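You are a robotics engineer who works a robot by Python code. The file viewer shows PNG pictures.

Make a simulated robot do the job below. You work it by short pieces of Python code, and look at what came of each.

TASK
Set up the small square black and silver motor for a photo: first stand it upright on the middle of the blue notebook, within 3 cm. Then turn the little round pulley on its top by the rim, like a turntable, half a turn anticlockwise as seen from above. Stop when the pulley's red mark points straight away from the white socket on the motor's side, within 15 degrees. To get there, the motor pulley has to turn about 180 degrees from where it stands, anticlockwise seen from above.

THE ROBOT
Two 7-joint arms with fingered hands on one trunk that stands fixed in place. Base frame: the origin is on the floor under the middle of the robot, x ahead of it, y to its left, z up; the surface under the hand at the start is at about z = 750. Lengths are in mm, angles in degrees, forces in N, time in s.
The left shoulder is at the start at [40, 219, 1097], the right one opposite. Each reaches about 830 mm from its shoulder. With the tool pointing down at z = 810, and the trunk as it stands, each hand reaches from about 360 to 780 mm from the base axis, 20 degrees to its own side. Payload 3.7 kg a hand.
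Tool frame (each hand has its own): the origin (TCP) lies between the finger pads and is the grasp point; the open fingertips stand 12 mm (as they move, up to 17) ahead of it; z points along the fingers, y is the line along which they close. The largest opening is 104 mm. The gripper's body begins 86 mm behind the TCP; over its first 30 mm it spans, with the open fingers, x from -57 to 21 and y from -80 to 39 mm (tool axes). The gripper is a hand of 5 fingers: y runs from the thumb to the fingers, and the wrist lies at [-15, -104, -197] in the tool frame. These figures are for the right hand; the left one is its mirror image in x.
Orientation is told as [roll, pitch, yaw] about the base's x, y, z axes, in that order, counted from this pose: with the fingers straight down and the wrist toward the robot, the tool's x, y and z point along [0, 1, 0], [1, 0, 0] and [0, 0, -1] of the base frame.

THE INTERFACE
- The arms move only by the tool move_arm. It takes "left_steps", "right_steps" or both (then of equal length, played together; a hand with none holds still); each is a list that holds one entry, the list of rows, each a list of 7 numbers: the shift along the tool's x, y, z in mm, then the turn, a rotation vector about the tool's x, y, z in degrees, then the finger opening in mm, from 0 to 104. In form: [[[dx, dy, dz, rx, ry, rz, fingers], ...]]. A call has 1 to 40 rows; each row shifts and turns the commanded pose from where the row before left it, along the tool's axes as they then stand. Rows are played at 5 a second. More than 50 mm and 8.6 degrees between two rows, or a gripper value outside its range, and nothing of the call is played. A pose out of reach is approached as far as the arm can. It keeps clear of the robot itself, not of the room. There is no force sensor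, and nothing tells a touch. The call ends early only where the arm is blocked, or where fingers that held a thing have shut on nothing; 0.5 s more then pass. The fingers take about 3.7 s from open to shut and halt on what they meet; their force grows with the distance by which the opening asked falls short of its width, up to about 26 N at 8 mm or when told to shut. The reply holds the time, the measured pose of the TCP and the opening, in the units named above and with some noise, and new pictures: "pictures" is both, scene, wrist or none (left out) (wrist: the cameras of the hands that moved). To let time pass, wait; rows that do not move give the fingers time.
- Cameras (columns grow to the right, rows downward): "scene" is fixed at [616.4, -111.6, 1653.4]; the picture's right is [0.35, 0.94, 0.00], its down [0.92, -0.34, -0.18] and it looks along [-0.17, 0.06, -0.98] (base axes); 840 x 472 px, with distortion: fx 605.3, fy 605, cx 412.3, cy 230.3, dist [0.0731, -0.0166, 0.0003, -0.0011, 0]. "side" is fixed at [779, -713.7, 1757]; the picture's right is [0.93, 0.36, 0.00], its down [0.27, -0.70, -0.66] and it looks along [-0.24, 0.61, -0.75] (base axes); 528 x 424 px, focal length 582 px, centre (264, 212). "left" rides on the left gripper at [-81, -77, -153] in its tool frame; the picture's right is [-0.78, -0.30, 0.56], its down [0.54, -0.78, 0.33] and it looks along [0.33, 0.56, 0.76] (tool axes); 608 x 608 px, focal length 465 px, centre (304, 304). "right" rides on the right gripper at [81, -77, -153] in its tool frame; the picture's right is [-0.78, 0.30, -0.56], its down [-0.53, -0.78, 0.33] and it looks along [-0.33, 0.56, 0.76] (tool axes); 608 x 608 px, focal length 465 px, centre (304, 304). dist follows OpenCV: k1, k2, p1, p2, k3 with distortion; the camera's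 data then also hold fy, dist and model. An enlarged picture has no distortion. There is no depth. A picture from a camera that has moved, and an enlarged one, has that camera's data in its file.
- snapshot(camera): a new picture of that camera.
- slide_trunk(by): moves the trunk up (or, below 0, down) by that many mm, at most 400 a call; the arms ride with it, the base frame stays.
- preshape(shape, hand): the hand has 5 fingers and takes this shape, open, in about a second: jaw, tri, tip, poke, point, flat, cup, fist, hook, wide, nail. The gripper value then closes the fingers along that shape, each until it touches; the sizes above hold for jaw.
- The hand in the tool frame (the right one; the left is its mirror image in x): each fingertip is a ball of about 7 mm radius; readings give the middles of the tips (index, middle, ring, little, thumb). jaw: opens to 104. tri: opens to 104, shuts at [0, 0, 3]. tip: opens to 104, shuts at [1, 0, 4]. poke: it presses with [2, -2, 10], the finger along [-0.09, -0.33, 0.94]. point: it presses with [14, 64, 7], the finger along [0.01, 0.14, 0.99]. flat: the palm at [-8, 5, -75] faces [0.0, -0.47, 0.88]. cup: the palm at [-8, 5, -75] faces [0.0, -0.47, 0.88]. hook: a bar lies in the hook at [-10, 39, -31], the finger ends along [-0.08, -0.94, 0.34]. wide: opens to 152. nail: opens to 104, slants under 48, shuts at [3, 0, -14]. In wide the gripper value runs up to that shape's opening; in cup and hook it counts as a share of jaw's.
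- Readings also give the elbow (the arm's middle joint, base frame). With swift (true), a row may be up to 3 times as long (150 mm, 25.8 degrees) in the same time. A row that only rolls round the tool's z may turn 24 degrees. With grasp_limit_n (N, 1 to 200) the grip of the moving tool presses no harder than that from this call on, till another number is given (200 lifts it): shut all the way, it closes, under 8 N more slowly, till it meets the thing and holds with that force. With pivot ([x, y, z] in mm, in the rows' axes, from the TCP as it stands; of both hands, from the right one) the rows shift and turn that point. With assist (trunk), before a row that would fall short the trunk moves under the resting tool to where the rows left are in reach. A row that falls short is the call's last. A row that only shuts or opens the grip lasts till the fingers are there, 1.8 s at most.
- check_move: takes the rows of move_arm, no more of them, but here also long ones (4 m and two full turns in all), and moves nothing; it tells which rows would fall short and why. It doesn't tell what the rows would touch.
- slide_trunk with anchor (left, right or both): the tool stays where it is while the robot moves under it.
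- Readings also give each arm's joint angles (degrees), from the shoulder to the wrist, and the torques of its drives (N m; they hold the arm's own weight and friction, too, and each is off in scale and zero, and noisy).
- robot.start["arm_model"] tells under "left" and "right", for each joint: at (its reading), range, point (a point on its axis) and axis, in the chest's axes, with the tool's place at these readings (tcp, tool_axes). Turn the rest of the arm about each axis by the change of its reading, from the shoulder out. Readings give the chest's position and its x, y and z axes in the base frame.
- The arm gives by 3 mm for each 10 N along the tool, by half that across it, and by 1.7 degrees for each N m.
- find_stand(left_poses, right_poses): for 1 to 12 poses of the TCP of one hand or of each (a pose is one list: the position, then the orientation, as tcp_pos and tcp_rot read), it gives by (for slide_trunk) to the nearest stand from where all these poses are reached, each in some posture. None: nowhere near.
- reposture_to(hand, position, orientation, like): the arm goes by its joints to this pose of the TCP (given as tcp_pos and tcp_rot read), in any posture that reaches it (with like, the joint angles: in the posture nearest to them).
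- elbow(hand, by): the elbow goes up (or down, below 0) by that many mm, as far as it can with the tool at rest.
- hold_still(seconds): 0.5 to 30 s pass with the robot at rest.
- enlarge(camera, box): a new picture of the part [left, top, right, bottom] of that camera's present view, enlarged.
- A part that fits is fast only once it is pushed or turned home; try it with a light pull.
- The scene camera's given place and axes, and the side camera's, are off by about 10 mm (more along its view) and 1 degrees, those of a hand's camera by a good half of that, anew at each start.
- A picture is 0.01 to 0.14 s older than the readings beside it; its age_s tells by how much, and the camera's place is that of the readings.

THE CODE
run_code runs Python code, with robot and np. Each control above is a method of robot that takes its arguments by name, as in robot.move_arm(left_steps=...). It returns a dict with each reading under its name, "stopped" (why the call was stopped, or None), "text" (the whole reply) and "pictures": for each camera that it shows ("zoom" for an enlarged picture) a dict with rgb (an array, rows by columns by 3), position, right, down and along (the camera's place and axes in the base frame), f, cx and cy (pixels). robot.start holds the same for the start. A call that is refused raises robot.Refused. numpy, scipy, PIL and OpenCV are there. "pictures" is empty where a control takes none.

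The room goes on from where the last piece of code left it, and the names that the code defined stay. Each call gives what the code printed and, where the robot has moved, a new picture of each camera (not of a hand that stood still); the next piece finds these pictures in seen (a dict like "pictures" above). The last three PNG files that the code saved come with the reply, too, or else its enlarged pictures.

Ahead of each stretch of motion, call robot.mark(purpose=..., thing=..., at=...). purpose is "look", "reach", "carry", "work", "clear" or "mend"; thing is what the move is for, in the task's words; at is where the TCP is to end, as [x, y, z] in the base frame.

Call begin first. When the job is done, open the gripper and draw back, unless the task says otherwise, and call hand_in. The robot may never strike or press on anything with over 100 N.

Request:
begin()

```text
The code runs in /workdir/runs/start0.
t: 0.0
left_tcp_pos: [574.6, 199.5, 1008.4]
left_tcp_rot: [-0.1, 0.0, 0.1]
left_grip_width: 103.5
left_shape: jaw
left_fingertips: [[-5.8, 57.9, 2.5], [11.6, 58.9, 4.1], [28.1, 60.1, -0.2], [42.4, 57.0, -18.4], [0.0, -58.7, 2.4]]
left_joint angles: [77.7, 37.5, -50.9, 95.3, 53.3, -96.2, 42.3]
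left_joint torques: [14.47, 0.0, 6.42, 0.21, -0.59, 0.57, 0.03]
left_elbow: [296.6, 400.3, 1054.0]
right_tcp_pos: [484.8, -328.9, 1054.8]
right_tcp_rot: [0.1, 0.1, 0.0]
right_grip_width: 103.6
right_shape: jaw
right_fingertips: [[6.5, 58.2, 2.7], [-11.0, 59.5, 3.7], [-28.2, 58.9, -0.3], [-44.0, 56.7, -19.4], [-0.1, -59.0, 1.9]]
right_joint angles: [65.7, 52.4, -22.7, 107.6, 61.0, -109.1, 29.4]
right_joint torques: [10.56, 2.97, 3.76, 2.9, -0.34, 0.78, 0.18]
right_elbow: [227.1, -466.5, 1036.2]
trunk travel left (down, up): [-335.0, 137.0]
chest position: [2.5, -0.5, 1097.5]
chest axes: [[1.0, -0.0002, -0.0021], [0.0002, 1.0, 0.0006], [0.0021, -0.0006, 1.0]]
at 0 s; pictures: scene, right, left, side
```

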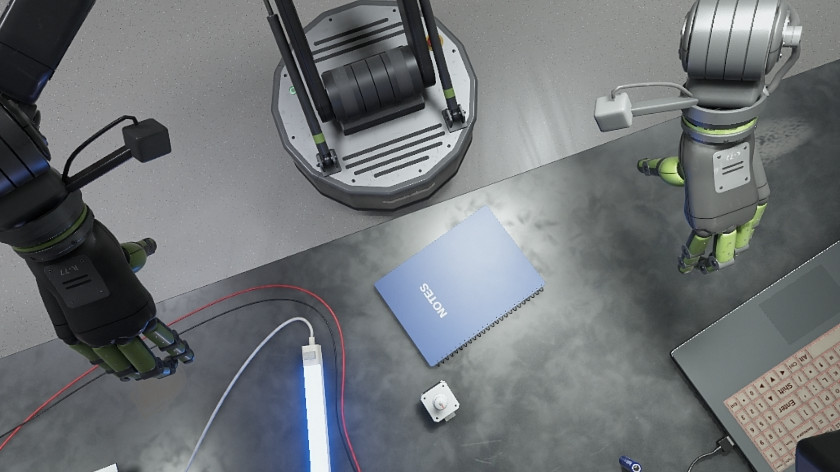

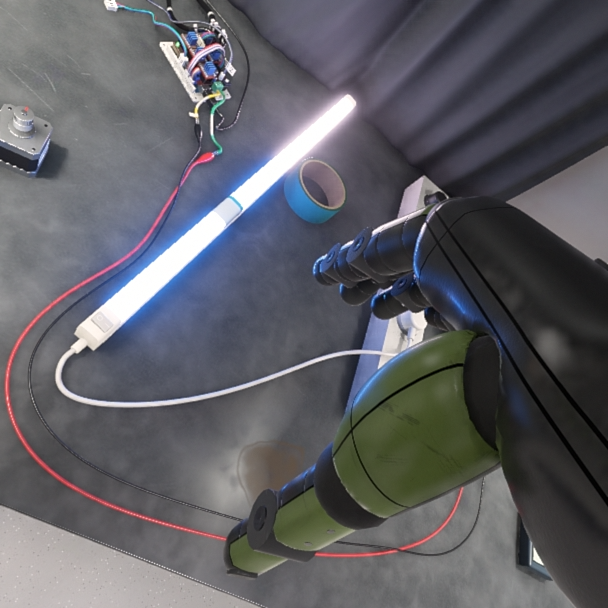

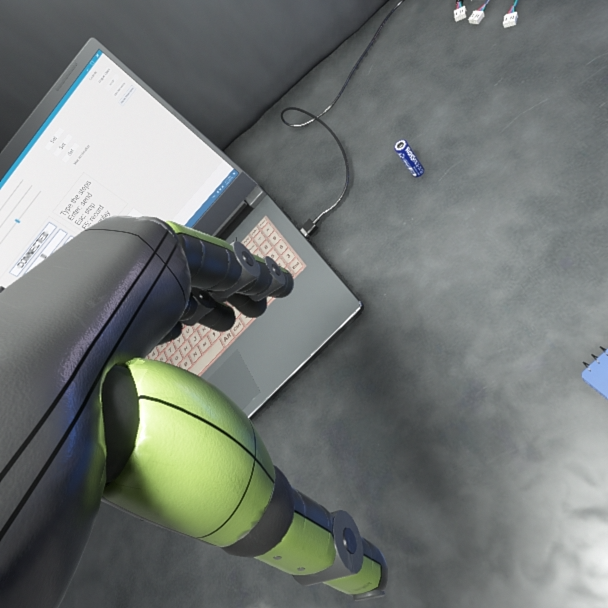

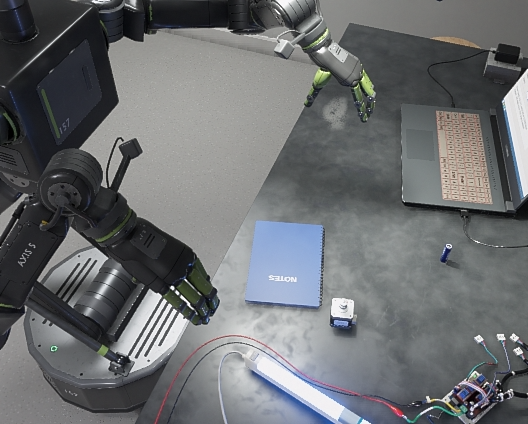

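```python
import numpy as np, json
from PIL import Image
print(robot.start.keys())
print(robot.start['arm_model'])
for k,v in robot.start['pictures'].items():
    print(k,{a:(b if a!='rgb' else b.shape) for a,b in v.items()})
z1=robot.enlarge(camera='scene',box=[400,362,480,442])
z2=robot.enlarge(camera='side',box=[310,282,374,346])
z3=robot.enlarge(camera='right',box=[0,85,100,185])
for z in (z1,z2,z3):
    print({a:(b if a!='rgb' else b.shape) for a,b in z['pictures']['zoom'].items()})
```

```text
dict_keys(['stopped', 'text', 't', 'left_tcp_pos', 'left_tcp_rot', 'left_grip_width', 'left_shape', 'left_fingertips', 'left_joint angles', 'left_joint torques', 'left_elbow', 'right_tcp_pos', 'right_tcp_rot', 'right_grip_width', 'right_shape', 'right_fingertips', 'right_joint angles', 'right_joint torques', 'right_elbow', 'trunk travel left (down, up)', 'chest position', 'chest axes', 'pictures', 'arm_model'])
{'left': {'at': [77.73, 37.49, -50.92, 95.29, 53.29, -96.17, 42.32], 'range': [[-66.0, 170.0], [-23.0, 147.0], [-147.0, 147.0], [2.0, 144.0], [-164.0, 164.0], [-115.0, 115.0], [-172.0, 172.0]], 'point': [[37.7, 151.2, 0.6], [37.7, 219.8, 0.5], [111.5, 277.7, -15.4], [295.6, 400.5, -42.2], [360.9, 348.7, 5.2], [464.5, 215.5, 110.8], [497.8, 215.5, 67.0]], 'axis': [[0.0, -1.0, 0.0006], [0.2104, 0.0005, 0.9776], [-0.7757, -0.6085, 0.1673], [0.2118, -0.5006, -0.8393], [-0.5204, 0.6692, -0.5304], [-0.5366, -0.7395, -0.4064], [-0.6044, 0.0007, 0.7967]], 'slides': [False, False, False, False, False, False, False], 'tcp': [569.6, 200.4, -86.1], 'tool_axes': [[0.0003, 1.0, -0.0007], [1.0, -0.0002, 0.0033], [0.0033, -0.0007, -1.0]]}, 'right': {'at': [65.66, 52.39, -22.68, 107.64, 60.99, -109.14, 29.45], 'range': [[-66.0, 170.0], [-23.0, 147.0], [-147.0, 147.0], [2.0, 144.0], [-164.0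, 164.0], [-115.0, 115.0], [-172.0, 172.0]], 'point': [[37.7, -150.0, 0.8], [37.7, -218.5, 0.8], [90.6, -293.9, -23.0], [227.3, -465.1, -64.1], [284.8, -435.3, 6.5], [375.9, -342.7, 157.4], [409.1, -342.8, 113.6]], 'axis': [[0.0, -1.0, 0.0006], [-0.4102, -0.0005, -0.912], [0.5566, -0.7923, -0.2499], [-0.5085, -0.5627, 0.6518], [0.4574, 0.4648, 0.7581], [0.3914, -0.8707, 0.2977], [0.6044, -0.0007, -0.7967]], 'slides': [False, False, False, False, False, False, False], 'tcp': [481.0, -327.9, -39.5], 'tool_axes': [[0.0003, 1.0, -0.0006], [1.0, -0.0003, 0.0032], [0.0032, -0.0006, -1.0]]}}
scene {'position': array([ 616.4, -111.6, 1653.4]), 'right': array([0.3491, 0.9371, 0.    ]), 'down': array([ 0.9223, -0.3436, -0.1766]), 'along': array([-0.1655,  0.0617, -0.9843]), 'f': 605.3, 'cx': 412.3, 'cy': 230.3, 'fy': 605.0, 'dist': array([ 0.0731, -0.0166,  0.0003, -0.0011,  0.    ]), 'model': 'radial', 'age_s': 0.109, 'rgb': (472, 840, 3)}
right {'position': array([ 408.9, -248.3, 1206.6]), 'right': array([ 0.2969, -0.7767,  0.5555]), 'down': array([-0.7776, -0.5344, -0.3314]), 'along': array([ 0.5542, -0.3335, -0.7627]), 'f': 465.4, 'cx': 304.0, 'cy': 304.0, 'age_s': 0.099, 'rgb': (608, 608, 3)}
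left {'position': array([ 497.1,  118. , 1160.8]), 'right': array([-0.2975, -0.7761, -0.5561]), 'down': array([-0.7776,  0.5349, -0.3304]), 'along': array([ 0.554 ,  0.3342, -0.7626]), 'f': 465.4, 'cx': 304.0, 'cy': 304.0, 'age_s': 0.106, 'rgb': (608, 608, 3)}
side {'position': array([ 779. , -713.7, 1757. ]), 'right': array([0.9318, 0.3629, 0.    ]), 'down': array([ 0.2739, -0.7033, -0.6561]), 'along': array([-0.2381,  0.6113, -0.7547]), 'f': 582.5, 'cx': 264.0, 'cy': 212.0, 'age_s': 0.107, 'rgb': (424, 528, 3)}
{'position': array([ 616.4, -111.6, 1653.4]), 'right': array([0.3491, 0.9371, 0.    ]), 'down': array([ 0.9223, -0.3436, -0.1766]), 'along': array([-0.1655,  0.0617, -0.9843]), 'f': 3648.5, 'cx': 253.5, 'cy': -790.8, 'age_s': 0.109, 'rgb': (475, 840, 3)}
{'position': array([ 779. , -713.7, 1757. ]), 'right': array([0.9318, 0.3629, 0.    ]), 'down': array([ 0.2739, -0.7033, -0.6561]), 'along': array([-0.2381,  0.6113, -0.7547]), 'f': 3858.8, 'cx': -252.8, 'cy': -463.8, 'age_s': 0.107, 'rgb': (424, 528, 3)}
{'position': array([ 408.9, -248.3, 1206.6]), 'right': array([ 0.2969, -0.7767,  0.5555]), 'down': array([-0.7776, -0.5344, -0.3314]), 'along': array([ 0.5542, -0.3335, -0.7627]), 'f': 2829.5, 'cx': 1848.3, 'cy': 1331.5, 'age_s': 0.099, 'rgb': (608, 608, 3)}
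at 0 s; pictures: 002_zoom.png, 003_zoom.png, 004_zoom.png
```

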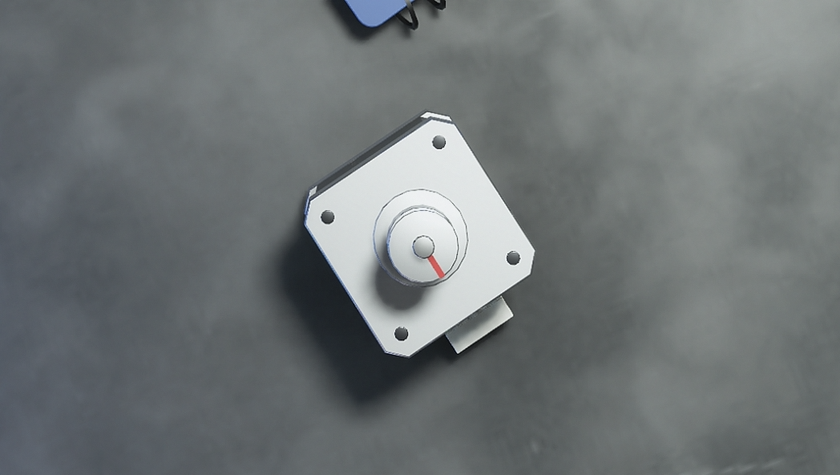

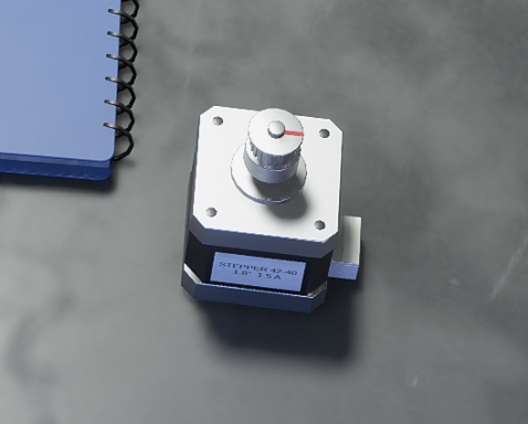

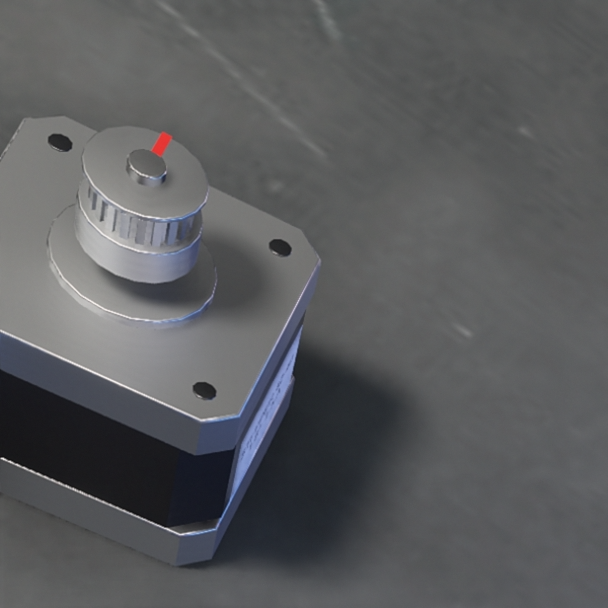

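```python
import cv2
from scipy.spatial.transform import Rotation as Rot
from scipy.optimize import least_squares
np.set_printoptions(precision=2,suppress=True,linewidth=150)
def ray(c,u,v):
    x=(u-c['cx'])/c['f']; y=(v-c['cy'])/c.get('fy',c['f'])
    if c.get('dist') is not None:
        K=np.array([[c['f'],0,c['cx']],[0,c['fy'],c['cy']],[0,0,1]])
        x,y=cv2.undistortPoints(np.array([[[u,v]]],float),K,np.array(c['dist']))[0,0]
    d=np.array(c['along'])+x*np.array(c['right'])+y*np.array(c['down'])
    return np.array(c['position'],float),d/np.linalg.norm(d)
def onz(c,u,v,z):
    o,d=ray(c,u,v); return o+d*(z-o[2])/d[2]
def tri(*obs):
    A=np.zeros((3,3));b=np.zeros(3);rs=[]
    for c,u,v in obs:
        o,d=ray(c,u,v);M=np.eye(3)-np.outer(d,d);A+=M;b+=M@o;rs.append((o,M))
    p=np.linalg.solve(A,b);return p,[round(float(np.linalg.norm(M@(p-o))),1) for o,M in rs]
def proj(c,P):
    q=np.atleast_2d(P)-np.array(c['position'])
    x=q@c['right']/(q@c['along']);y=q@c['down']/(q@c['along'])
    if c.get('dist') is not None:
        k1,k2,p1,p2,k3=c['dist'];r2=x*x+y*y;s=1+k1*r2+k2*r2**2+k3*r2**3
        x,y=x*s+2*p1*x*y+p2*(r2+2*x*x),y*s+p1*(r2+2*y*y)+2*p2*x*y
    return np.c_[c['cx']+c['f']*x,c['cy']+c.get('fy',c['f'])*y]
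Z1,Z2,Z3=[z['pictures']['zoom'] for z in (z1,z2,z3)]
S0=robot.start['pictures']
# holes: A(near robot, left) B(far,left) C(far,right) D(near,right)
h1=dict(A=(439,142),B=(513,258),C=(401,333),D=(327.5,217),T=(423,246))
h2=dict(A=(217.5,121),B=(324,133),C=(320,225),D=(211,212),T=(276,128))
h3=dict(B=(59.5,142),C=(280,247),D=(204,390),T=(146,162))
for k in h1:
    obs=[(Z1,*h1[k]),(Z2,*h2[k])]
    print(k,'sc+side',tri(*obs))
    if k in h3: print('   all',tri(*obs,(Z3,*h3[k])), 'sc+right',tri(obs[0],(Z3,*h3[k])))
for z in (790,):
  for c,h in((Z1,h1),(Z2,h2),(Z3,h3)):
    P={k:onz(c,*h[k],z) for k in h if k!='T'}
    print(P, np.linalg.norm(P['B']-P['C']),np.linalg.norm(P['D']-P['C']), np.degrees(np.arctan2(*(P['C']-P['D'])[1::-1])))
n1=robot.enlarge(camera='scene',box=[360,195,560,380])
n2=robot.enlarge(camera='side',box=[225,205,375,345])
n3=robot.enlarge(camera='left',box=[508,320,608,420])
```

```text
A sc+side (array([687.63, -94.32, 794.49]), [2.3, 2.3])
B sc+side (array([717.55, -87.68, 795.51]), [2.1, 2.1])
   all (array([716.09, -82.81, 782.08]), [6.4, 2.9, 4.6]) sc+right (array([719.69, -82.41, 773.46]), [4.8, 4.8])
C sc+side (array([ 724.45, -117.26,  794.41]), [1.7, 1.7])
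   all (array([ 723.22, -113.24,  781.94]), [5.7, 2.8, 4.2]) sc+right (array([ 726.82, -113.26,  773.35]), [4.1, 4.1])
D sc+side (array([ 694.49, -124.02,  793.82]), [2.1, 2.1])
   all (array([ 692.81, -120.16,  781.49]), [6.0, 2.9, 4.2]) sc+right (array([ 696.53, -120.08,  771.93]), [4.2, 4.2])
T sc+side (array([ 705.68, -105.99,  818.35]), [1.8, 1.8])
   all (array([ 704.2 , -101.63,  806.36]), [5.9, 2.6, 4.3]) sc+right (array([ 707.29, -101.47,  798.98]), [4.5, 4.5])
{'A': array([690.25, -93.57, 790.  ]), 'B': array([720.21, -86.93, 790.  ]), 'C': array([ 726.7, -116.8,  790. ]), 'D': array([ 696.92, -123.47,  790.  ])} 30.565926314095453 30.524216656291504 12.632601343139882
{'A': array([685.  , -92.22, 790.  ]), 'B': array([715.24, -84.86, 790.  ]), 'C': array([ 722.55, -115.15,  790.  ]), 'D': array([ 692.11, -122.4 ,  790.  ])} 31.169527805832104 31.288033487813877 13.384817016858145
{'B': array([705.31, -84.93, 790.  ]), 'C': array([ 712.52, -115.04,  790.  ]), 'D': array([ 682.46, -121.99,  790.  ])} 30.96451349061598 30.847388517459965 13.025957257169372
at 0 s; pictures: 005_zoom.png, 006_zoom.png, 007_zoom.png
```

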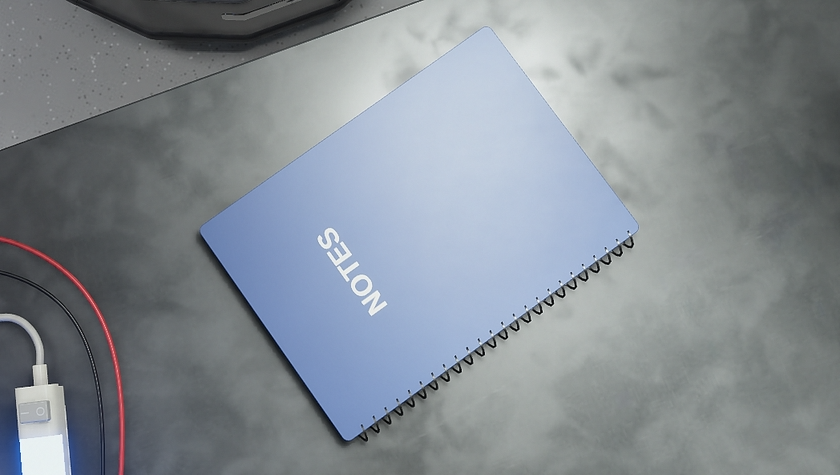

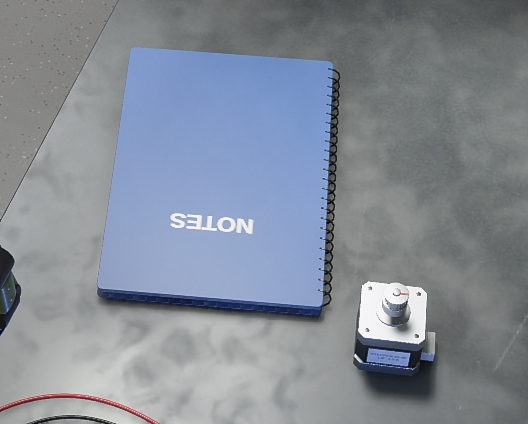

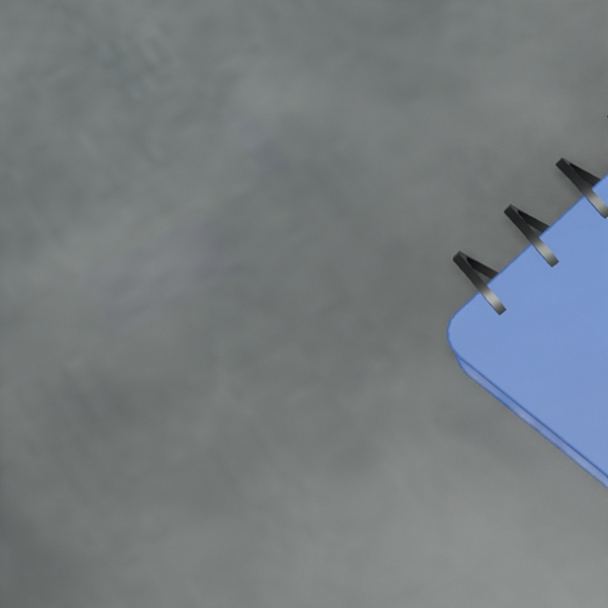

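```python
N1,N2,N3=[z['pictures']['zoom'] for z in (n1,n2,n3)]
c1=[(488,24),(641,230),(346,444),(198,231)]
c2=[(131,47),(333,61),(323,307),(97,290)]
for a,b in zip(c1,c2): print(tri((N1,*a),(N2,*b)), onz(N1,*a,762), onz(N2,*b,762))
print(np.mean([onz(N1,*a,762) for a in c1],0),np.mean([onz(N2,*a,762) for a in c2],0))
print('left cam corner',onz(N3,440,333,762))
R0=np.array([[0,1,0],[1,0,0],[0,0,-1.]]).T
def Rof(rpy): return Rot.from_euler('xyz',rpy,degrees=True).as_matrix()@R0
def rpyof(R): return Rot.from_matrix(R@R0.T).as_euler('xyz',degrees=True)
AM=robot.start['arm_model']
def fk(side,q,chest=np.array([2.5,-0.5,1097.5])):
    m=AM[side];R=np.eye(3);t=np.zeros(3);pts=[]
    for i in range(7):
        a=np.array(m['axis'][i]);a/=np.linalg.norm(a);p=np.array(m['point'][i])
        pts.append(R@p+t+chest)
        Ri=Rot.from_rotvec(a*np.radians(q[i]-m['at'][i])).as_matrix()
        t=R@(p-Ri@p)+t;R=R@Ri
    return R@np.array(m['tcp'])+t+chest,R@np.array(m['tool_axes']).T,np.array(pts)
def ik(side,P,R,q0,chest=np.array([2.5,-0.5,1097.5]),w=0.02):
    rg=np.array(AM[side]['range'])
    def f(q):
        p,Rq,_=fk(side,q,chest)
        return np.r_[p-P,Rot.from_matrix(Rq@R.T).as_rotvec()*300,w*(q-q0)]
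    s=least_squares(f,np.clip(q0,rg[:,0]+2.1,rg[:,1]-2.1),bounds=(rg[:,0]+2,rg[:,1]-2))
    return s.x,np.linalg.norm(s.fun[:6])
for side in ('right','left'):
  for sg in (1,-1):
    q=np.array(AM[side]['at'])
    for y in range(0,181*sg,15*sg):
        q,e=ik(side,np.array([555,-25,822]),Rof([0,0,y]),q)
        print(side,y,q.round(0),round(e,1),fk(side,q)[2][3].round(0))
        if e>5:break
```

```text
(array([463.8 ,  60.74, 765.12]), [5.1, 5.1]) [468.24  62.55 762.  ] [457.74  62.3  762.  ]
(array([606.78,  96.12, 772.85]), [4.4, 4.4]) [610.9 100.  762. ] [600.7  103.57 762.  ]
(array([ 660.86, -101.23,  766.96]), [2.7, 2.7]) [ 663.73 -100.41  762.  ] [657.68 -99.   762.  ]
(array([ 518.56, -138.78,  760.15]), [4.4, 4.4]) [ 522.99 -137.6   762.  ] [ 514.73 -140.69  762.  ]
[566.46 -18.87 762.  ] [557.71 -18.46 762.  ]
left cam corner [587.49 102.18 762.  ]
right 0 [ 54.  13. -55.  92.  21. -91.  54.] 0.0 [ 300. -273.  923.]
right 15 [ 54.  17. -55.  92.  30. -83.  40.] 0.0 [ 297. -294.  927.]
right 30 [ 55.  19. -54.  91.  40. -76.  24.] 0.0 [ 296. -308.  932.]
right 45 [ 56.  20. -53.  87.  52. -71.   5.] 0.0 [ 298. -314.  938.]
right 60 [ 57.  19. -51.  81.  63. -71. -16.] 0.0 [ 303. -310.  944.]
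right 75 [ 59.  17. -50.  72.  73. -75. -36.] 0.0 [ 311. -298.  952.]
right 90 [ 62.  13. -49.  62.  80. -82. -55.] 0.0 [ 323. -278.  965.]
right 105 [ 66.   8. -50.  50.  84. -89. -73.] 0.0 [ 335. -251.  984.]
right 120 [ 72.   2. -51.  33.  85. -97. -93.] 0.0 [ 346. -213. 1013.]
right 135 [  80.   -9.  -53.    8.   84. -103. -117.] 5.9 [ 348. -152. 1058.]
right 0 [ 54.  13. -55.  92.  21. -91.  54.] 0.0 [ 300. -273.  923.]
right -15 [ 54.   8. -56.  88.  14. -99.  66.] 0.0 [ 303. -247.  922.]
right -30 [  55.    3.  -55.   83.    9. -107.   77.] 0.0 [ 306. -219.  925.]
right -45 [  59.   -0.  -59.   75.   12. -113.   92.] 0.0 [ 318. -201.  945.]
right -60 [  72.   -1.  -77.   66.   35. -113.  116.] 0.0 [ 343. -196. 1005.]
right -75 [  78.   -5.  -85.   54.   49. -113.  129.] 0.0 [ 348. -170. 1035.]
right -90 [  81.  -12.  -90.   40.   59. -113.  138.] 0.0 [ 343. -136. 1050.]
right -105 [  81.  -21.  -90.   17.   62. -113.  140.] 1.8 [ 326.  -87. 1055.]
right -120 [  84.  -21. -104.   14.   84. -113.  152.] 17.1 [ 327.  -87. 1063.]
left 0 [ 64.   9. -69.  85.  28. -87.  65.] 0.0 [327. 251. 965.]
left 15 [ 64.   4. -69.  81.  23. -96.  77.] 0.0 [328. 224. 964.]
left 30 [  64.   -1.  -68.   74.   20. -104.   88.] 0.0 [328. 194. 966.]
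left 45 [  65.   -7.  -66.   66.   18. -110.   98.] 0.0 [326. 163. 972.]
left 60 [  69.  -12.  -70.   54.   25. -113.  111.] 0.0 [330. 137. 996.]
left 75 [  74.  -18.  -74.   39.   34. -113.  123.] 0.0 [ 327.  105. 1024.]
left 90 [  81.  -21.  -90.   28.   58. -111.  136.] 10.4 [ 326.   87. 1053.]
left 0 [ 64.   9. -69.  85.  28. -87.  65.] 0.0 [327. 251. 965.]
left -15 [ 64.  13. -69.  87.  35. -78.  51.] 0.0 [325. 273. 967.]
left -30 [ 64.  16. -68.  86.  44. -70.  34.] 0.0 [323. 288. 971.]
left -45 [ 65.  17. -67.  82.  55. -65.  14.] 0.0 [323. 295. 974.]
left -60 [ 65.  16. -65.  77.  67. -64.  -8.] 0.0 [325. 291. 976.]
left -75 [ 66.  14. -62.  68.  78. -68. -31.] 0.0 [329. 277. 979.]
left -90 [ 68.   9. -60.  58.  86. -75. -52.] 0.0 [336. 254. 987.]
left -105 [ 71.   3. -59.  44.  90. -83. -72.] 0.0 [ 344.  220. 1004.]
left -120 [ 77.  -7. -59.  21.  92. -92. -95.] 0.0 [ 347.  165. 1037.]
left -135 [  81.  -13.  -61.    8.   92.  -99. -114.] 15.7 [ 342.  128. 1059.]
at 0 s; pictures: none, as the robot has not moved
```

```python
def pose(r,side='right'): return np.array(r[side+'_tcp_pos'],float),Rof(r[side+'_tcp_rot'])
def tips(r,side='right'):
    p,R=pose(r,side);return p+np.array(r[side+'_fingertips'])@R.T
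def over(c,P,rad=7,col=(255,0,0),img=None):
    im=np.ascontiguousarray(c['rgb']).copy() if img is None else img
    for p in np.atleast_2d(P):
        u,v=proj(c,p)[0];d=(p-c['position'])@c['along']
        cv2.circle(im,(int(u*16),int(v*16)),int(16*c['f']*rad/d),col,1,cv2.LINE_AA,4)
        cv2.circle(im,(int(u*16),int(v*16)),16,col,-1,cv2.LINE_AA,4)
    return im
def zoom(cam,box): return robot.enlarge(camera=cam,box=[int(round(b)) for b in box])['pictures']['zoom']
r0=robot.start
a=zoom('right',[295,215,435,355]);b=zoom('right',[195,468,335,608])
def gam(im,g=0.6): return (255*(im/255.)**g).astype(np.uint8)
Image.fromarray(np.hstack([gam(over(a,tips(r0))),gam(over(b,tips(r0)))])).save('a.png')
a2=zoom('scene',[70,225,230,395]);b2=zoom('scene',[620,140,780,290])
Image.fromarray(np.vstack([gam(over(a2,tips(r0))),gam(over(b2,tips(r0,'left')))])).save('b.png')
a3=zoom('side',[130,240,240,340]);b3=zoom('side',[290,50,390,135])
Image.fromarray(np.hstack([gam(over(a3,tips(r0))),gam(over(b3,tips(r0,'left')))])).save('c.png')
```

```text
at 0 s; pictures: a.png, b.png, c.png
```

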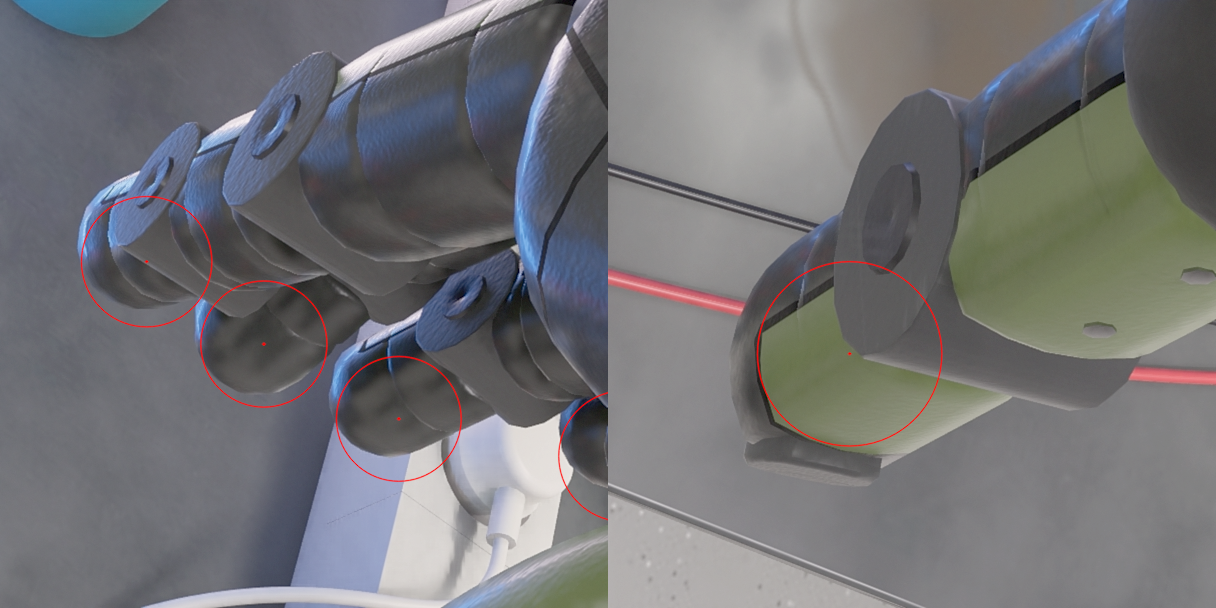

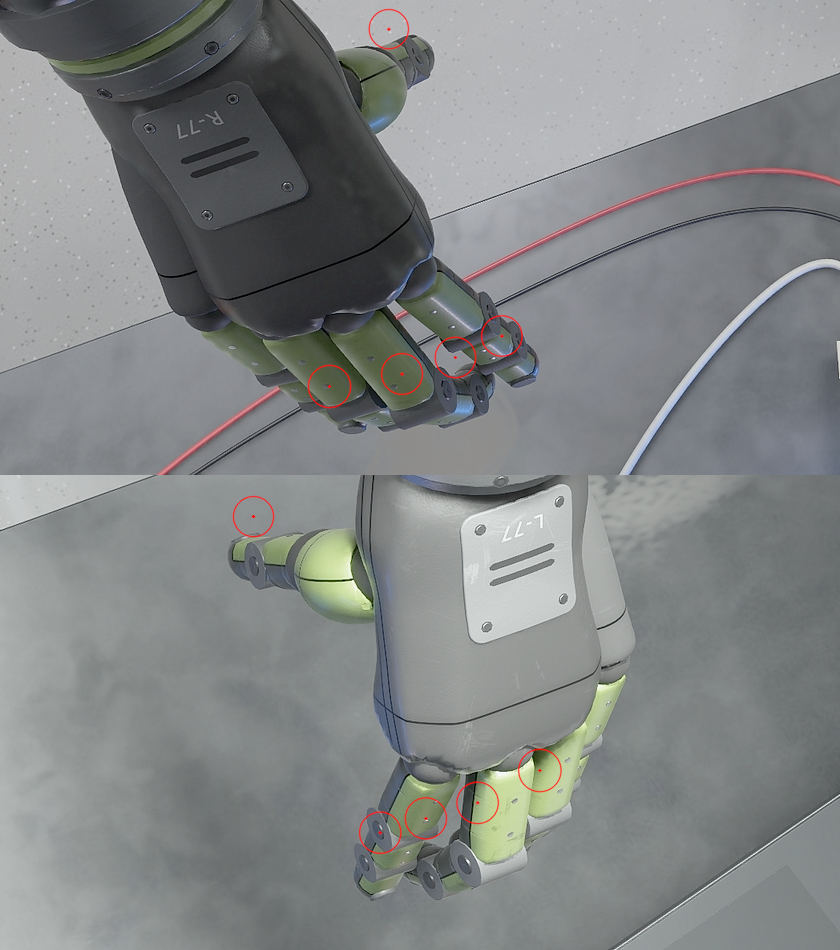

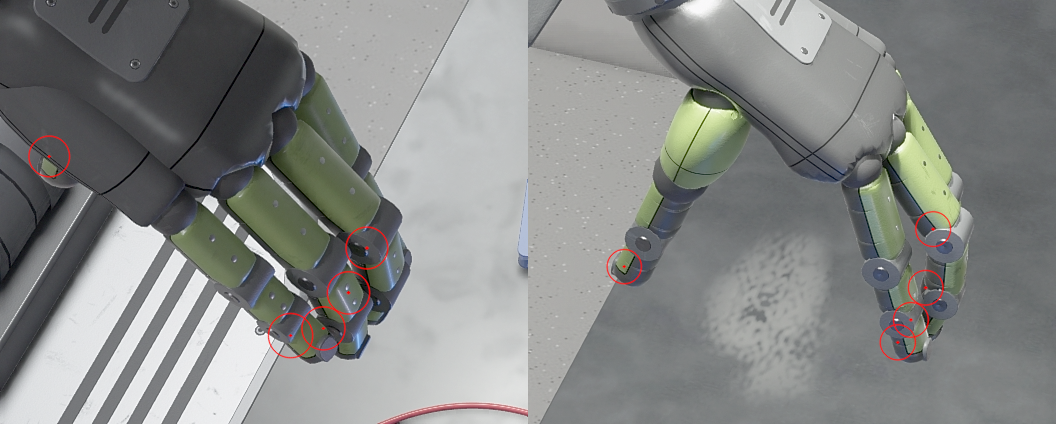

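```python
from scipy.interpolate import CubicSpline
cmd={'p':np.array(r0['right_tcp_pos'],float),'R':Rof([0,0,0]),'g':104.}
def rows_from(poses,start=None):
    p,R=(cmd['p'],cmd['R']) if start is None else start
    rows=[]
    for P,Rn,g in poses:
        rows.append([*(R.T@(P-p)),*Rot.from_matrix(R.T@Rn).as_rotvec(degrees=True),g]);p,R=P,Rn
    return [[round(float(x),3) for x in r] for r in rows]
def ease(n):
    t=np.arange(1,n+1)/n;return (1-np.cos(np.pi*t))/2
def line(P,rpy,g,n,ctrl=None):
    P=np.array(P,float);R=Rof(rpy);rv=Rot.from_matrix(R@cmd['R'].T).as_rotvec();out=[]
    cp=[cmd['p']]+[np.array(c,float) for c in (ctrl or [])]+[P]
    for i,s in enumerate(ease(n)):
        q=cp
        while len(q)>1:q=[a*(1-s)+b*s for a,b in zip(q[:-1],q[1:])]
        out.append((q[0],Rot.from_rotvec(rv*s).as_matrix()@cmd['R'],g))
    return out
log=[]
def play(poses,**kw):
    r=robot.move_arm(right_steps=[rows_from(poses)],**kw)
    cmd['p'],cmd['R'],cmd['g']=poses[-1];log.append(r)
    print('stopped',r['stopped'],'t',r['t'],'cmd',cmd['p'],rpyof(cmd['R']),'meas',r['right_tcp_pos'],r['right_tcp_rot'],r['right_grip_width'])
    print(' tips',r['right_fingertips'],'q',r['right_joint angles'],'chest',r['chest position'])
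    return r
goal=[694,-103,850]
ps=line(goal,[0,0,13],76,14,ctrl=[[680,-118,990]])
print(robot.check_move(right_steps=[rows_from(ps+[(np.array([694,-103,778.]),Rof([0,0,13]),76)])])['text'])
robot.mark(purpose='reach',thing='small square black and silver motor',at=[694,-103,778])
r=robot.preshape(shape='tri',hand='right');print(r['text'])
r=play(ps)
```

```text
every row is in reach
right fingertips at the last pose, as now bent (base frame): [[749.0, -84.0, 776.0], [754.0, -100.0, 775.0], [757.0, -117.0, 779.0], [759.0, -132.0, 798.0], [636.0, -116.0, 777.0]]
t: 0.9
left_tcp_pos: [574.6, 199.4, 1008.5]
left_tcp_rot: [0.0, 0.0, 0.1]
left_grip_width: 103.5
left_shape: jaw
left_fingertips: [[-5.8, 57.9, 2.5], [11.6, 58.9, 4.1], [28.1, 60.1, -0.2], [42.4, 57.0, -18.4], [0.0, -58.7, 2.4]]
left_joint angles: [77.8, 37.4, -51.0, 95.2, 53.3, -96.2, 42.3]
left_joint torques: [14.03, -0.15, 6.4, 0.3, -0.58, 0.53, 0.05]
left_elbow: [297.5, 396.3, 1052.6]
right_tcp_pos: [485.0, -329.0, 1054.6]
right_tcp_rot: [0.2, 0.1, 0.0]
right_grip_width: 102.3
right_shape: tri
right_fingertips: [[8.0, 58.1, 3.0], [-8.7, 58.7, 4.1], [-24.7, -8.3, -51.5], [-36.8, -8.1, -55.0], [-0.1, -59.0, 1.9]]
right_joint angles: [65.6, 52.4, -22.7, 107.6, 61.0, -109.1, 29.4]
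right_joint torques: [10.75, 3.05, 3.67, 2.79, -0.33, 0.75, 0.15]
right_elbow: [230.9, -467.0, 1032.6]
trunk travel left (down, up): [-335.0, 137.0]
chest position: [2.5, -0.5, 1097.5]
chest axes: [[1.0, 0.0, -0.0021], [0.0, 1.0, 0.0006], [0.0021, -0.0006, 1.0]]
stopped None t 4.8 cmd [ 694. -103.  850.] [ 0.  0. 13.] meas [694.2, -103.1, 851.6] [0.1, -0.1, 12.8] 75.3
 tips [[9.8, 45.4, 3.8], [-9.3, 45.0, 3.9], [-24.4, -8.1, -54.6], [-36.9, -8.4, -62.8], [0.4, -45.5, 3.4]] q [68.8, 13.0, -51.0, 55.2, 41.6, -67.7, 18.7] chest [3.9, 0.2, 1096.1]
at 5 s; pictures: scene, right, side
```

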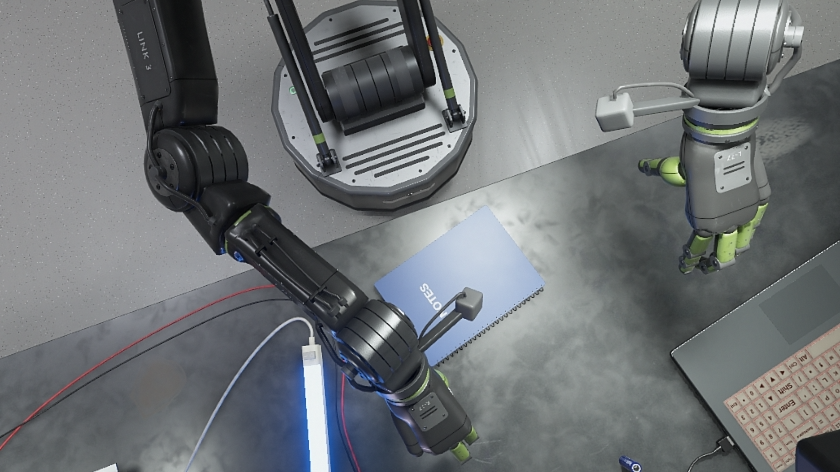

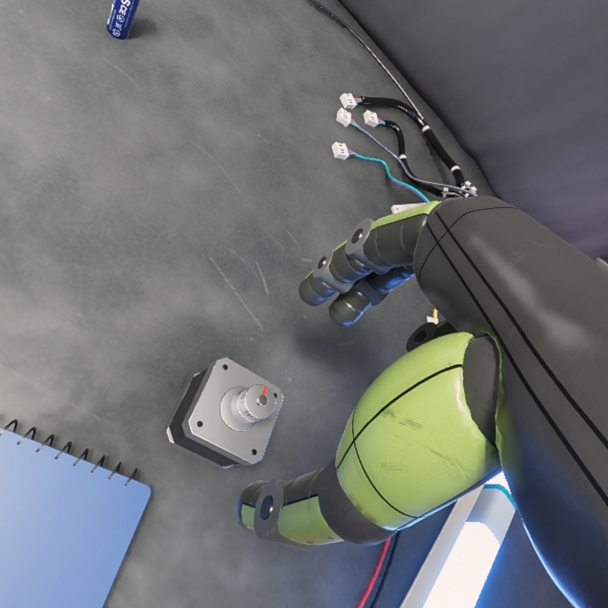

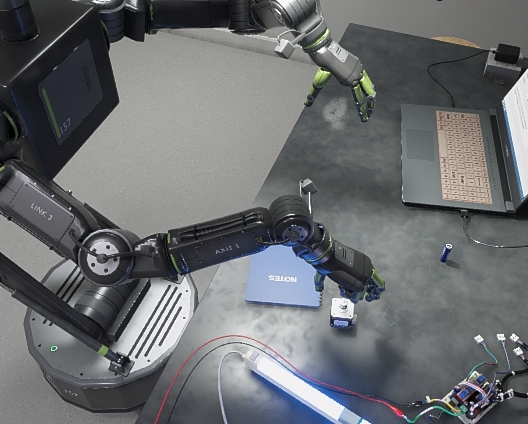

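```python
def zfull(cam,box):
    r=robot.enlarge(camera=cam,box=[int(round(b)) for b in box]);return r['pictures']['zoom'],r
V1,rr=zfull('right',[155,340,295,480]);print(rr.keys());print(rr['text'])
print({a:b for a,b in V1.items() if a!='rgb'})
r1=r
a=zoom('right',[285,230,405,350]);b=zoom('right',[215,450,335,570])
Image.fromarray(np.hstack([gam(over(a,tips(r))),gam(over(b,tips(r)))])).save('a.png')
Image.fromarray(cv2.resize(V1['rgb'],None,fx=2,fy=2,interpolation=cv2.INTER_CUBIC)).save('b.png')
for i in range(4):
    s=robot.snapshot(camera='right');c=s['pictures']['right'];print(c['position'],c['along']*100,s.get('right_tcp_pos'))
F1=c
```

```text
dict_keys(['stopped', 'text', '4.34 times; it has an f, cx and cy of its own', 'pictures'])
4.34 times; it has an f, cx and cy of its own
{'position': array([ 601.3,  -41.8, 1003.6]), 'right': array([ 0.46, -0.69,  0.55]), 'down': array([-0.64, -0.69, -0.33]), 'along': array([ 0.62, -0.2 , -0.76]), 'f': 2021.1, 'cx': 647.1, 'cy': -156.3, 'age_s': 0.088}
[ 601.3  -41.8 1003.6] [ 61.55 -19.92 -76.26] None
[ 601.3  -41.8 1003.6] [ 61.55 -19.92 -76.26] None
[ 601.3  -41.8 1003.6] [ 61.55 -19.92 -76.26] None
[ 601.3  -41.8 1003.6] [ 61.55 -19.92 -76.26] None
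at 5 s; pictures: a.png, b.png
```

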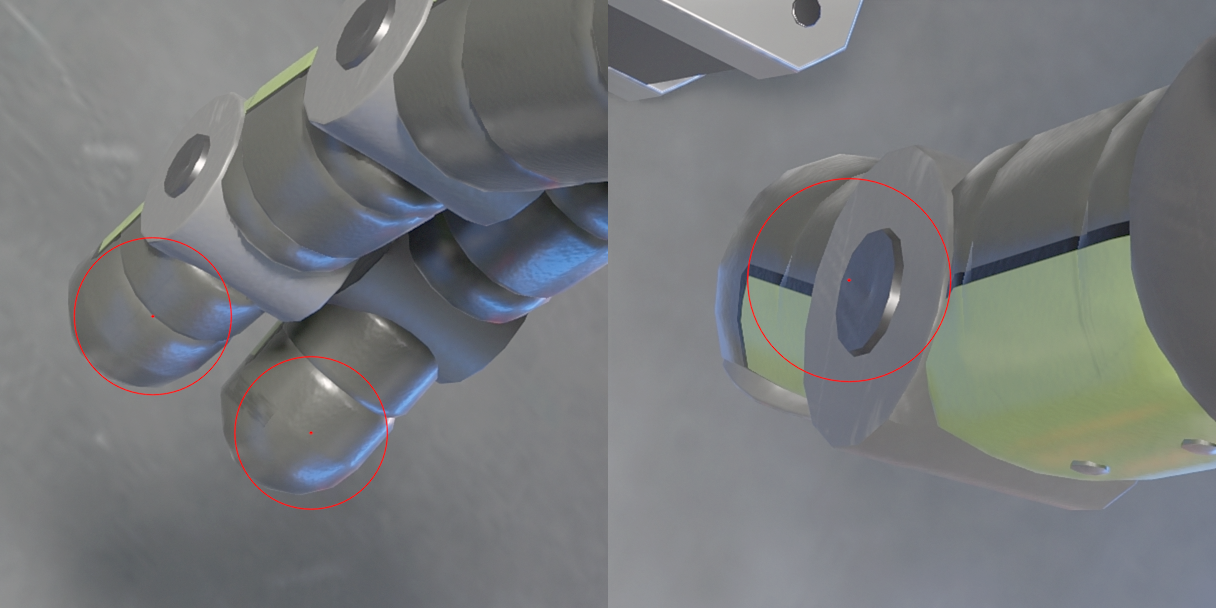

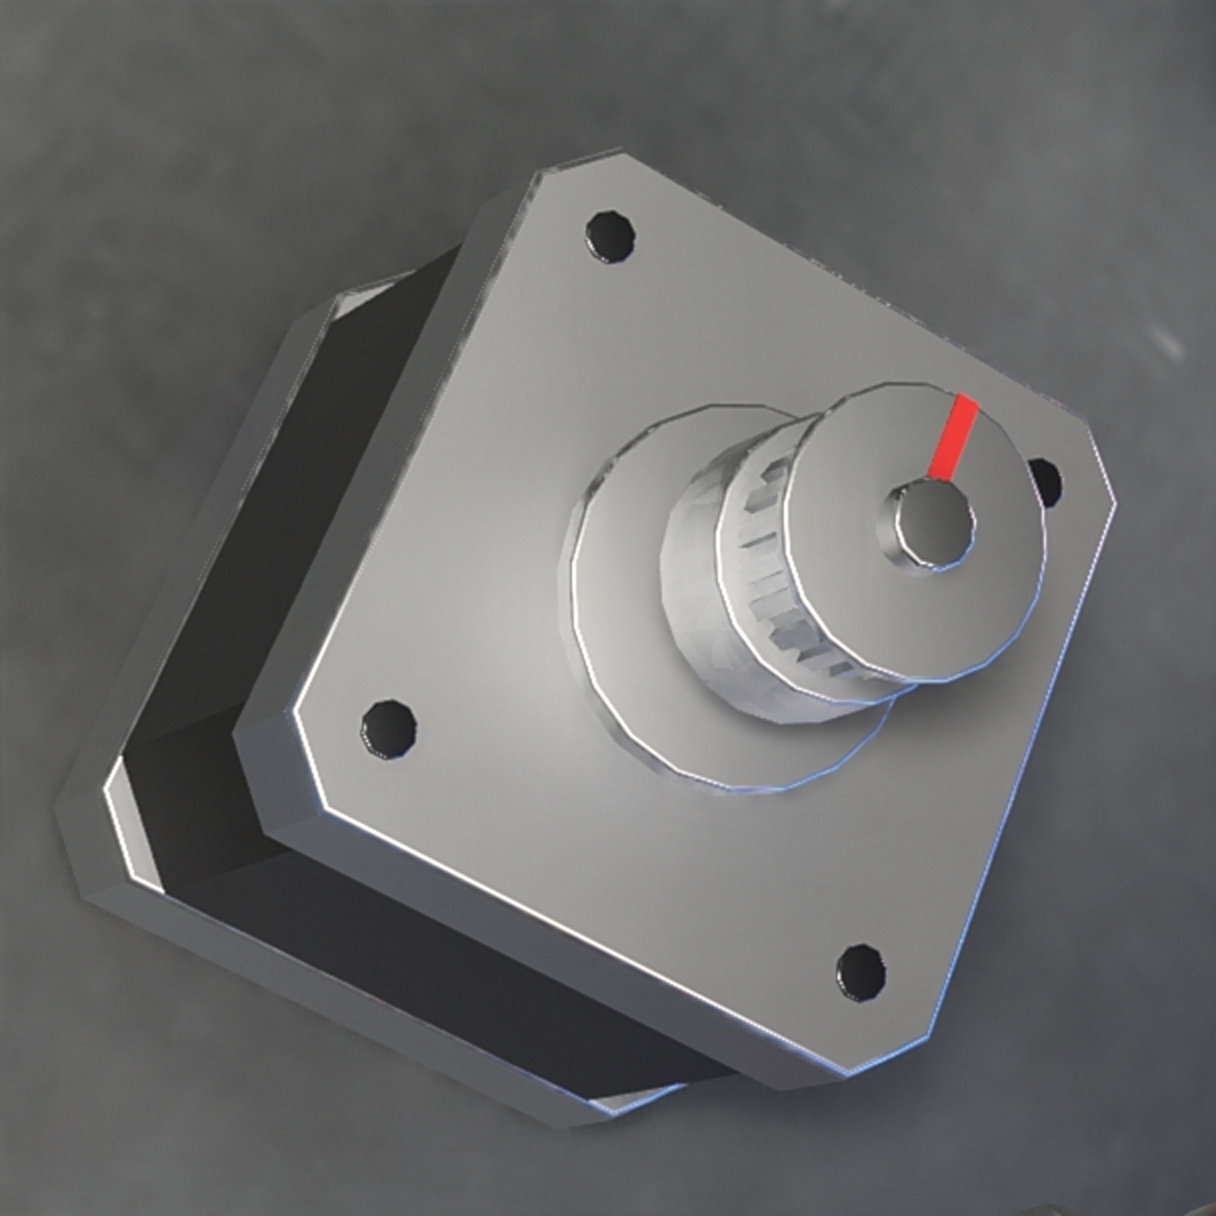

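```python
def fixcam(c,x):
    B=np.array([c['right'],c['down'],c['along']]).T
    U,_,Vt=np.linalg.svd(B);B=U@Vt
    B2=B@Rot.from_rotvec(np.radians(x[3:6])).as_matrix()
    d=dict(c);d['position']=np.array(c['position'])+B@x[:3];d['right'],d['down'],d['along']=B2.T;return d
def mpts(m,hT=24,s=15.5):
    L=dict(A=(-s,s,0),B=(s,s,0),C=(s,-s,0),D=(-s,-s,0),T=(0,0,hT))
    R=Rot.from_euler('z',m[3],degrees=True).as_matrix()
    if len(m)>4: R=Rot.from_rotvec(np.radians([m[4],m[5],0])).as_matrix()@R
    return {k:np.array(m[:3])+R@np.array(v) for k,v in L.items()}
v1={k:(np.array(v)/2) for k,v in dict(A=(388.5,729.5),B=(610.5,236.5),C=(1039,482),D=(861,972.5),T=(935,523)).items()}
views=[(Z3,h3,0),(V1,v1,0)]
T1=tips(r1)
tipobs=[(a,T1[0],(147,309)),(a,T1[1],(298,417)),(b,T1[4],(222,275))]
def fit(nm,x0=None):
    def f(x):
        res=[x[:3]/3.5,x[3:6]/0.35,[(x[6]-24)/2]]
        for c,h,j in views:
            cc=fixcam(c,x);P=mpts(x[7+4*j:11+4*j],x[6])
            E=np.array([(proj(cc,P[k])[0]-h[k])/c['f']*np.linalg.norm(P[k]-cc['position']) for k in h])
            d=np.linalg.norm(P['T']-cc['position'])
            res+= [E.mean(0)/(0.15+d*0.001),((E-E.mean(0))/0.08).ravel()]
        for c,P,uv in tipobs:
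            cc=fixcam(c,x);res.append((proj(cc,P)[0]-uv)/c['f']*np.linalg.norm(P-cc['position'])/1.0)
        return np.concatenate(res)
    s=least_squares(f,x0);sd=np.sqrt(np.diag(np.linalg.inv(s.jac.T@s.jac)))
    print(s.x,'\n sd',sd,'cost',s.cost,len(s.fun));return s.x
X=fit(1,np.r_[np.zeros(6),24,694,-103,790,13])
cc=fixcam(V1,X);m=X[7:11];Rm=Rot.from_euler('z',m[3],degrees=True).as_matrix()
def local(p): return Rm.T@(p-m[:3])
for uv in [(296,710),(328,809),(848,1075),(928,1036),(1115,503),(1088,425),(623,151),(538,173)]:
    print(local(onz(cc,uv[0]/2,uv[1]/2,m[2])))
def height(c,xy,uv):
    s=least_squares(lambda z:proj(c,[xy[0],xy[1],z[0]])[0]-uv,[780]);return s.x[0],s.fun
for top,bots in (((296,710),[(233,735),(105,790),(55,808)]),((848,1075),[(778,1090),(615,1116),(558,1130)])):
    p=onz(cc,top[0]/2,top[1]/2,m[2])
    for bt in bots: print(height(cc,p,np.array(bt)/2))
rim=np.array([(786,520),(905,382),(1046,545),(935,683),(815,635),(1010,435),(820,416),(1017,632)])/2
s=least_squares(lambda x:[np.linalg.norm(onz(cc,*u,x[0])[:2]-m[:2])-x[1] for u in rim],[812,8]);print('rim',s.x,s.fun)
rim=np.array([(718,550),(738,477),(752,655),(838,702)])/2
s=least_squares(lambda x:[np.linalg.norm(onz(cc,*u,x[0])[:2]-m[:2])-x[1] for u in rim],[805,8]);print('mid',s.x,s.fun)
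rim=np.array([(660,570),(680,493),(695,672),(778,722)])/2
s=least_squares(lambda x:[np.linalg.norm(onz(cc,*u,x[0])[:2]-m[:2])-x[1] for u in rim],[797,8]);print('bot',s.x,s.fun)
NB=zoom('right',[70,440,190,560])
```

```text
[   1.9     1.4     0.27    0.18   -0.25    0.41   24.03  695.54 -102.57  791.88   13.03] 
 sd [0.63 0.76 1.94 0.12 0.09 0.1  0.12 1.12 0.88 1.7  0.15] cost 3.734421687463389 35
[-16.66  20.66   0.  ]
[-20.51  16.8    0.  ]
[-20.7  -16.87   0.  ]
[-16.79 -20.71   0.  ]
[ 17.02 -20.64   0.  ]
[ 20.6  -17.16   0.  ]
[20.79 16.97  0.  ]
[16.91 21.06  0.  ]
(np.float64(782.2763424927705), array([0.17, 0.41]))
(np.float64(760.3217063129135), array([-0.23, -0.55]))
(np.float64(751.0584498413198), array([0.23, 0.56]))
(np.float64(783.1527929907035), array([-0.25, -1.49]))
(np.float64(760.89310506037), array([-0.11, -0.62]))
(np.float64(752.192791652279), array([-0.46, -2.7 ]))
rim [813.89   7.97] [-0.3   0.06 -0.04 -0.09  0.29  0.14  0.13 -0.19]
mid [805.58   7.62] [-0.07 -0.03  0.08  0.02]
bot [799.25   7.97] [ 0.03  0.17 -0.07 -0.12]
at 5 s; pictures: 025_zoom.png
```

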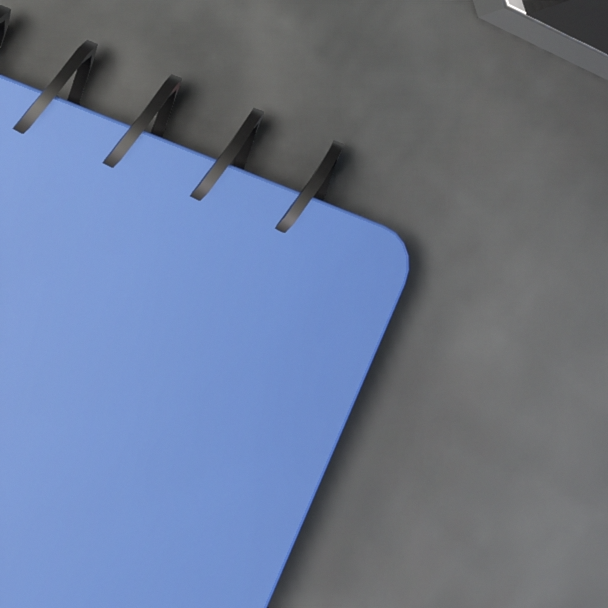

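```python
robot.mark(purpose='reach',thing='small square black and silver motor',at=[695.5,-102.6,780])
ps=line([695.5,-102.6,779.5],[0,0,13.1],60,7)
ps+= [(ps[-1][0],ps[-1][1],0)]
r=play(ps,grasp_limit_n=15)
V2=zoom('right',[200,290,400,490])
```

```text
stopped None t 8.1 cmd [ 695.5 -102.6  779.5] [ 0.   0.  13.1] meas [694.9, -103.5, 779.6] [0.1, 0.0, 12.8] 37.1
 tips [[9.0, 25.1, 4.3], [-9.5, 24.7, 3.2], [-24.9, -7.3, -61.5], [-35.9, -6.3, -66.5], [-0.1, -26.9, 2.8]] q [63.6, 11.0, -51.7, 49.3, 39.2, -59.1, 17.2] chest [4.1, 0.3, 1096.1]
at 8 s; pictures: scene, right, side, 027_zoom.png
```

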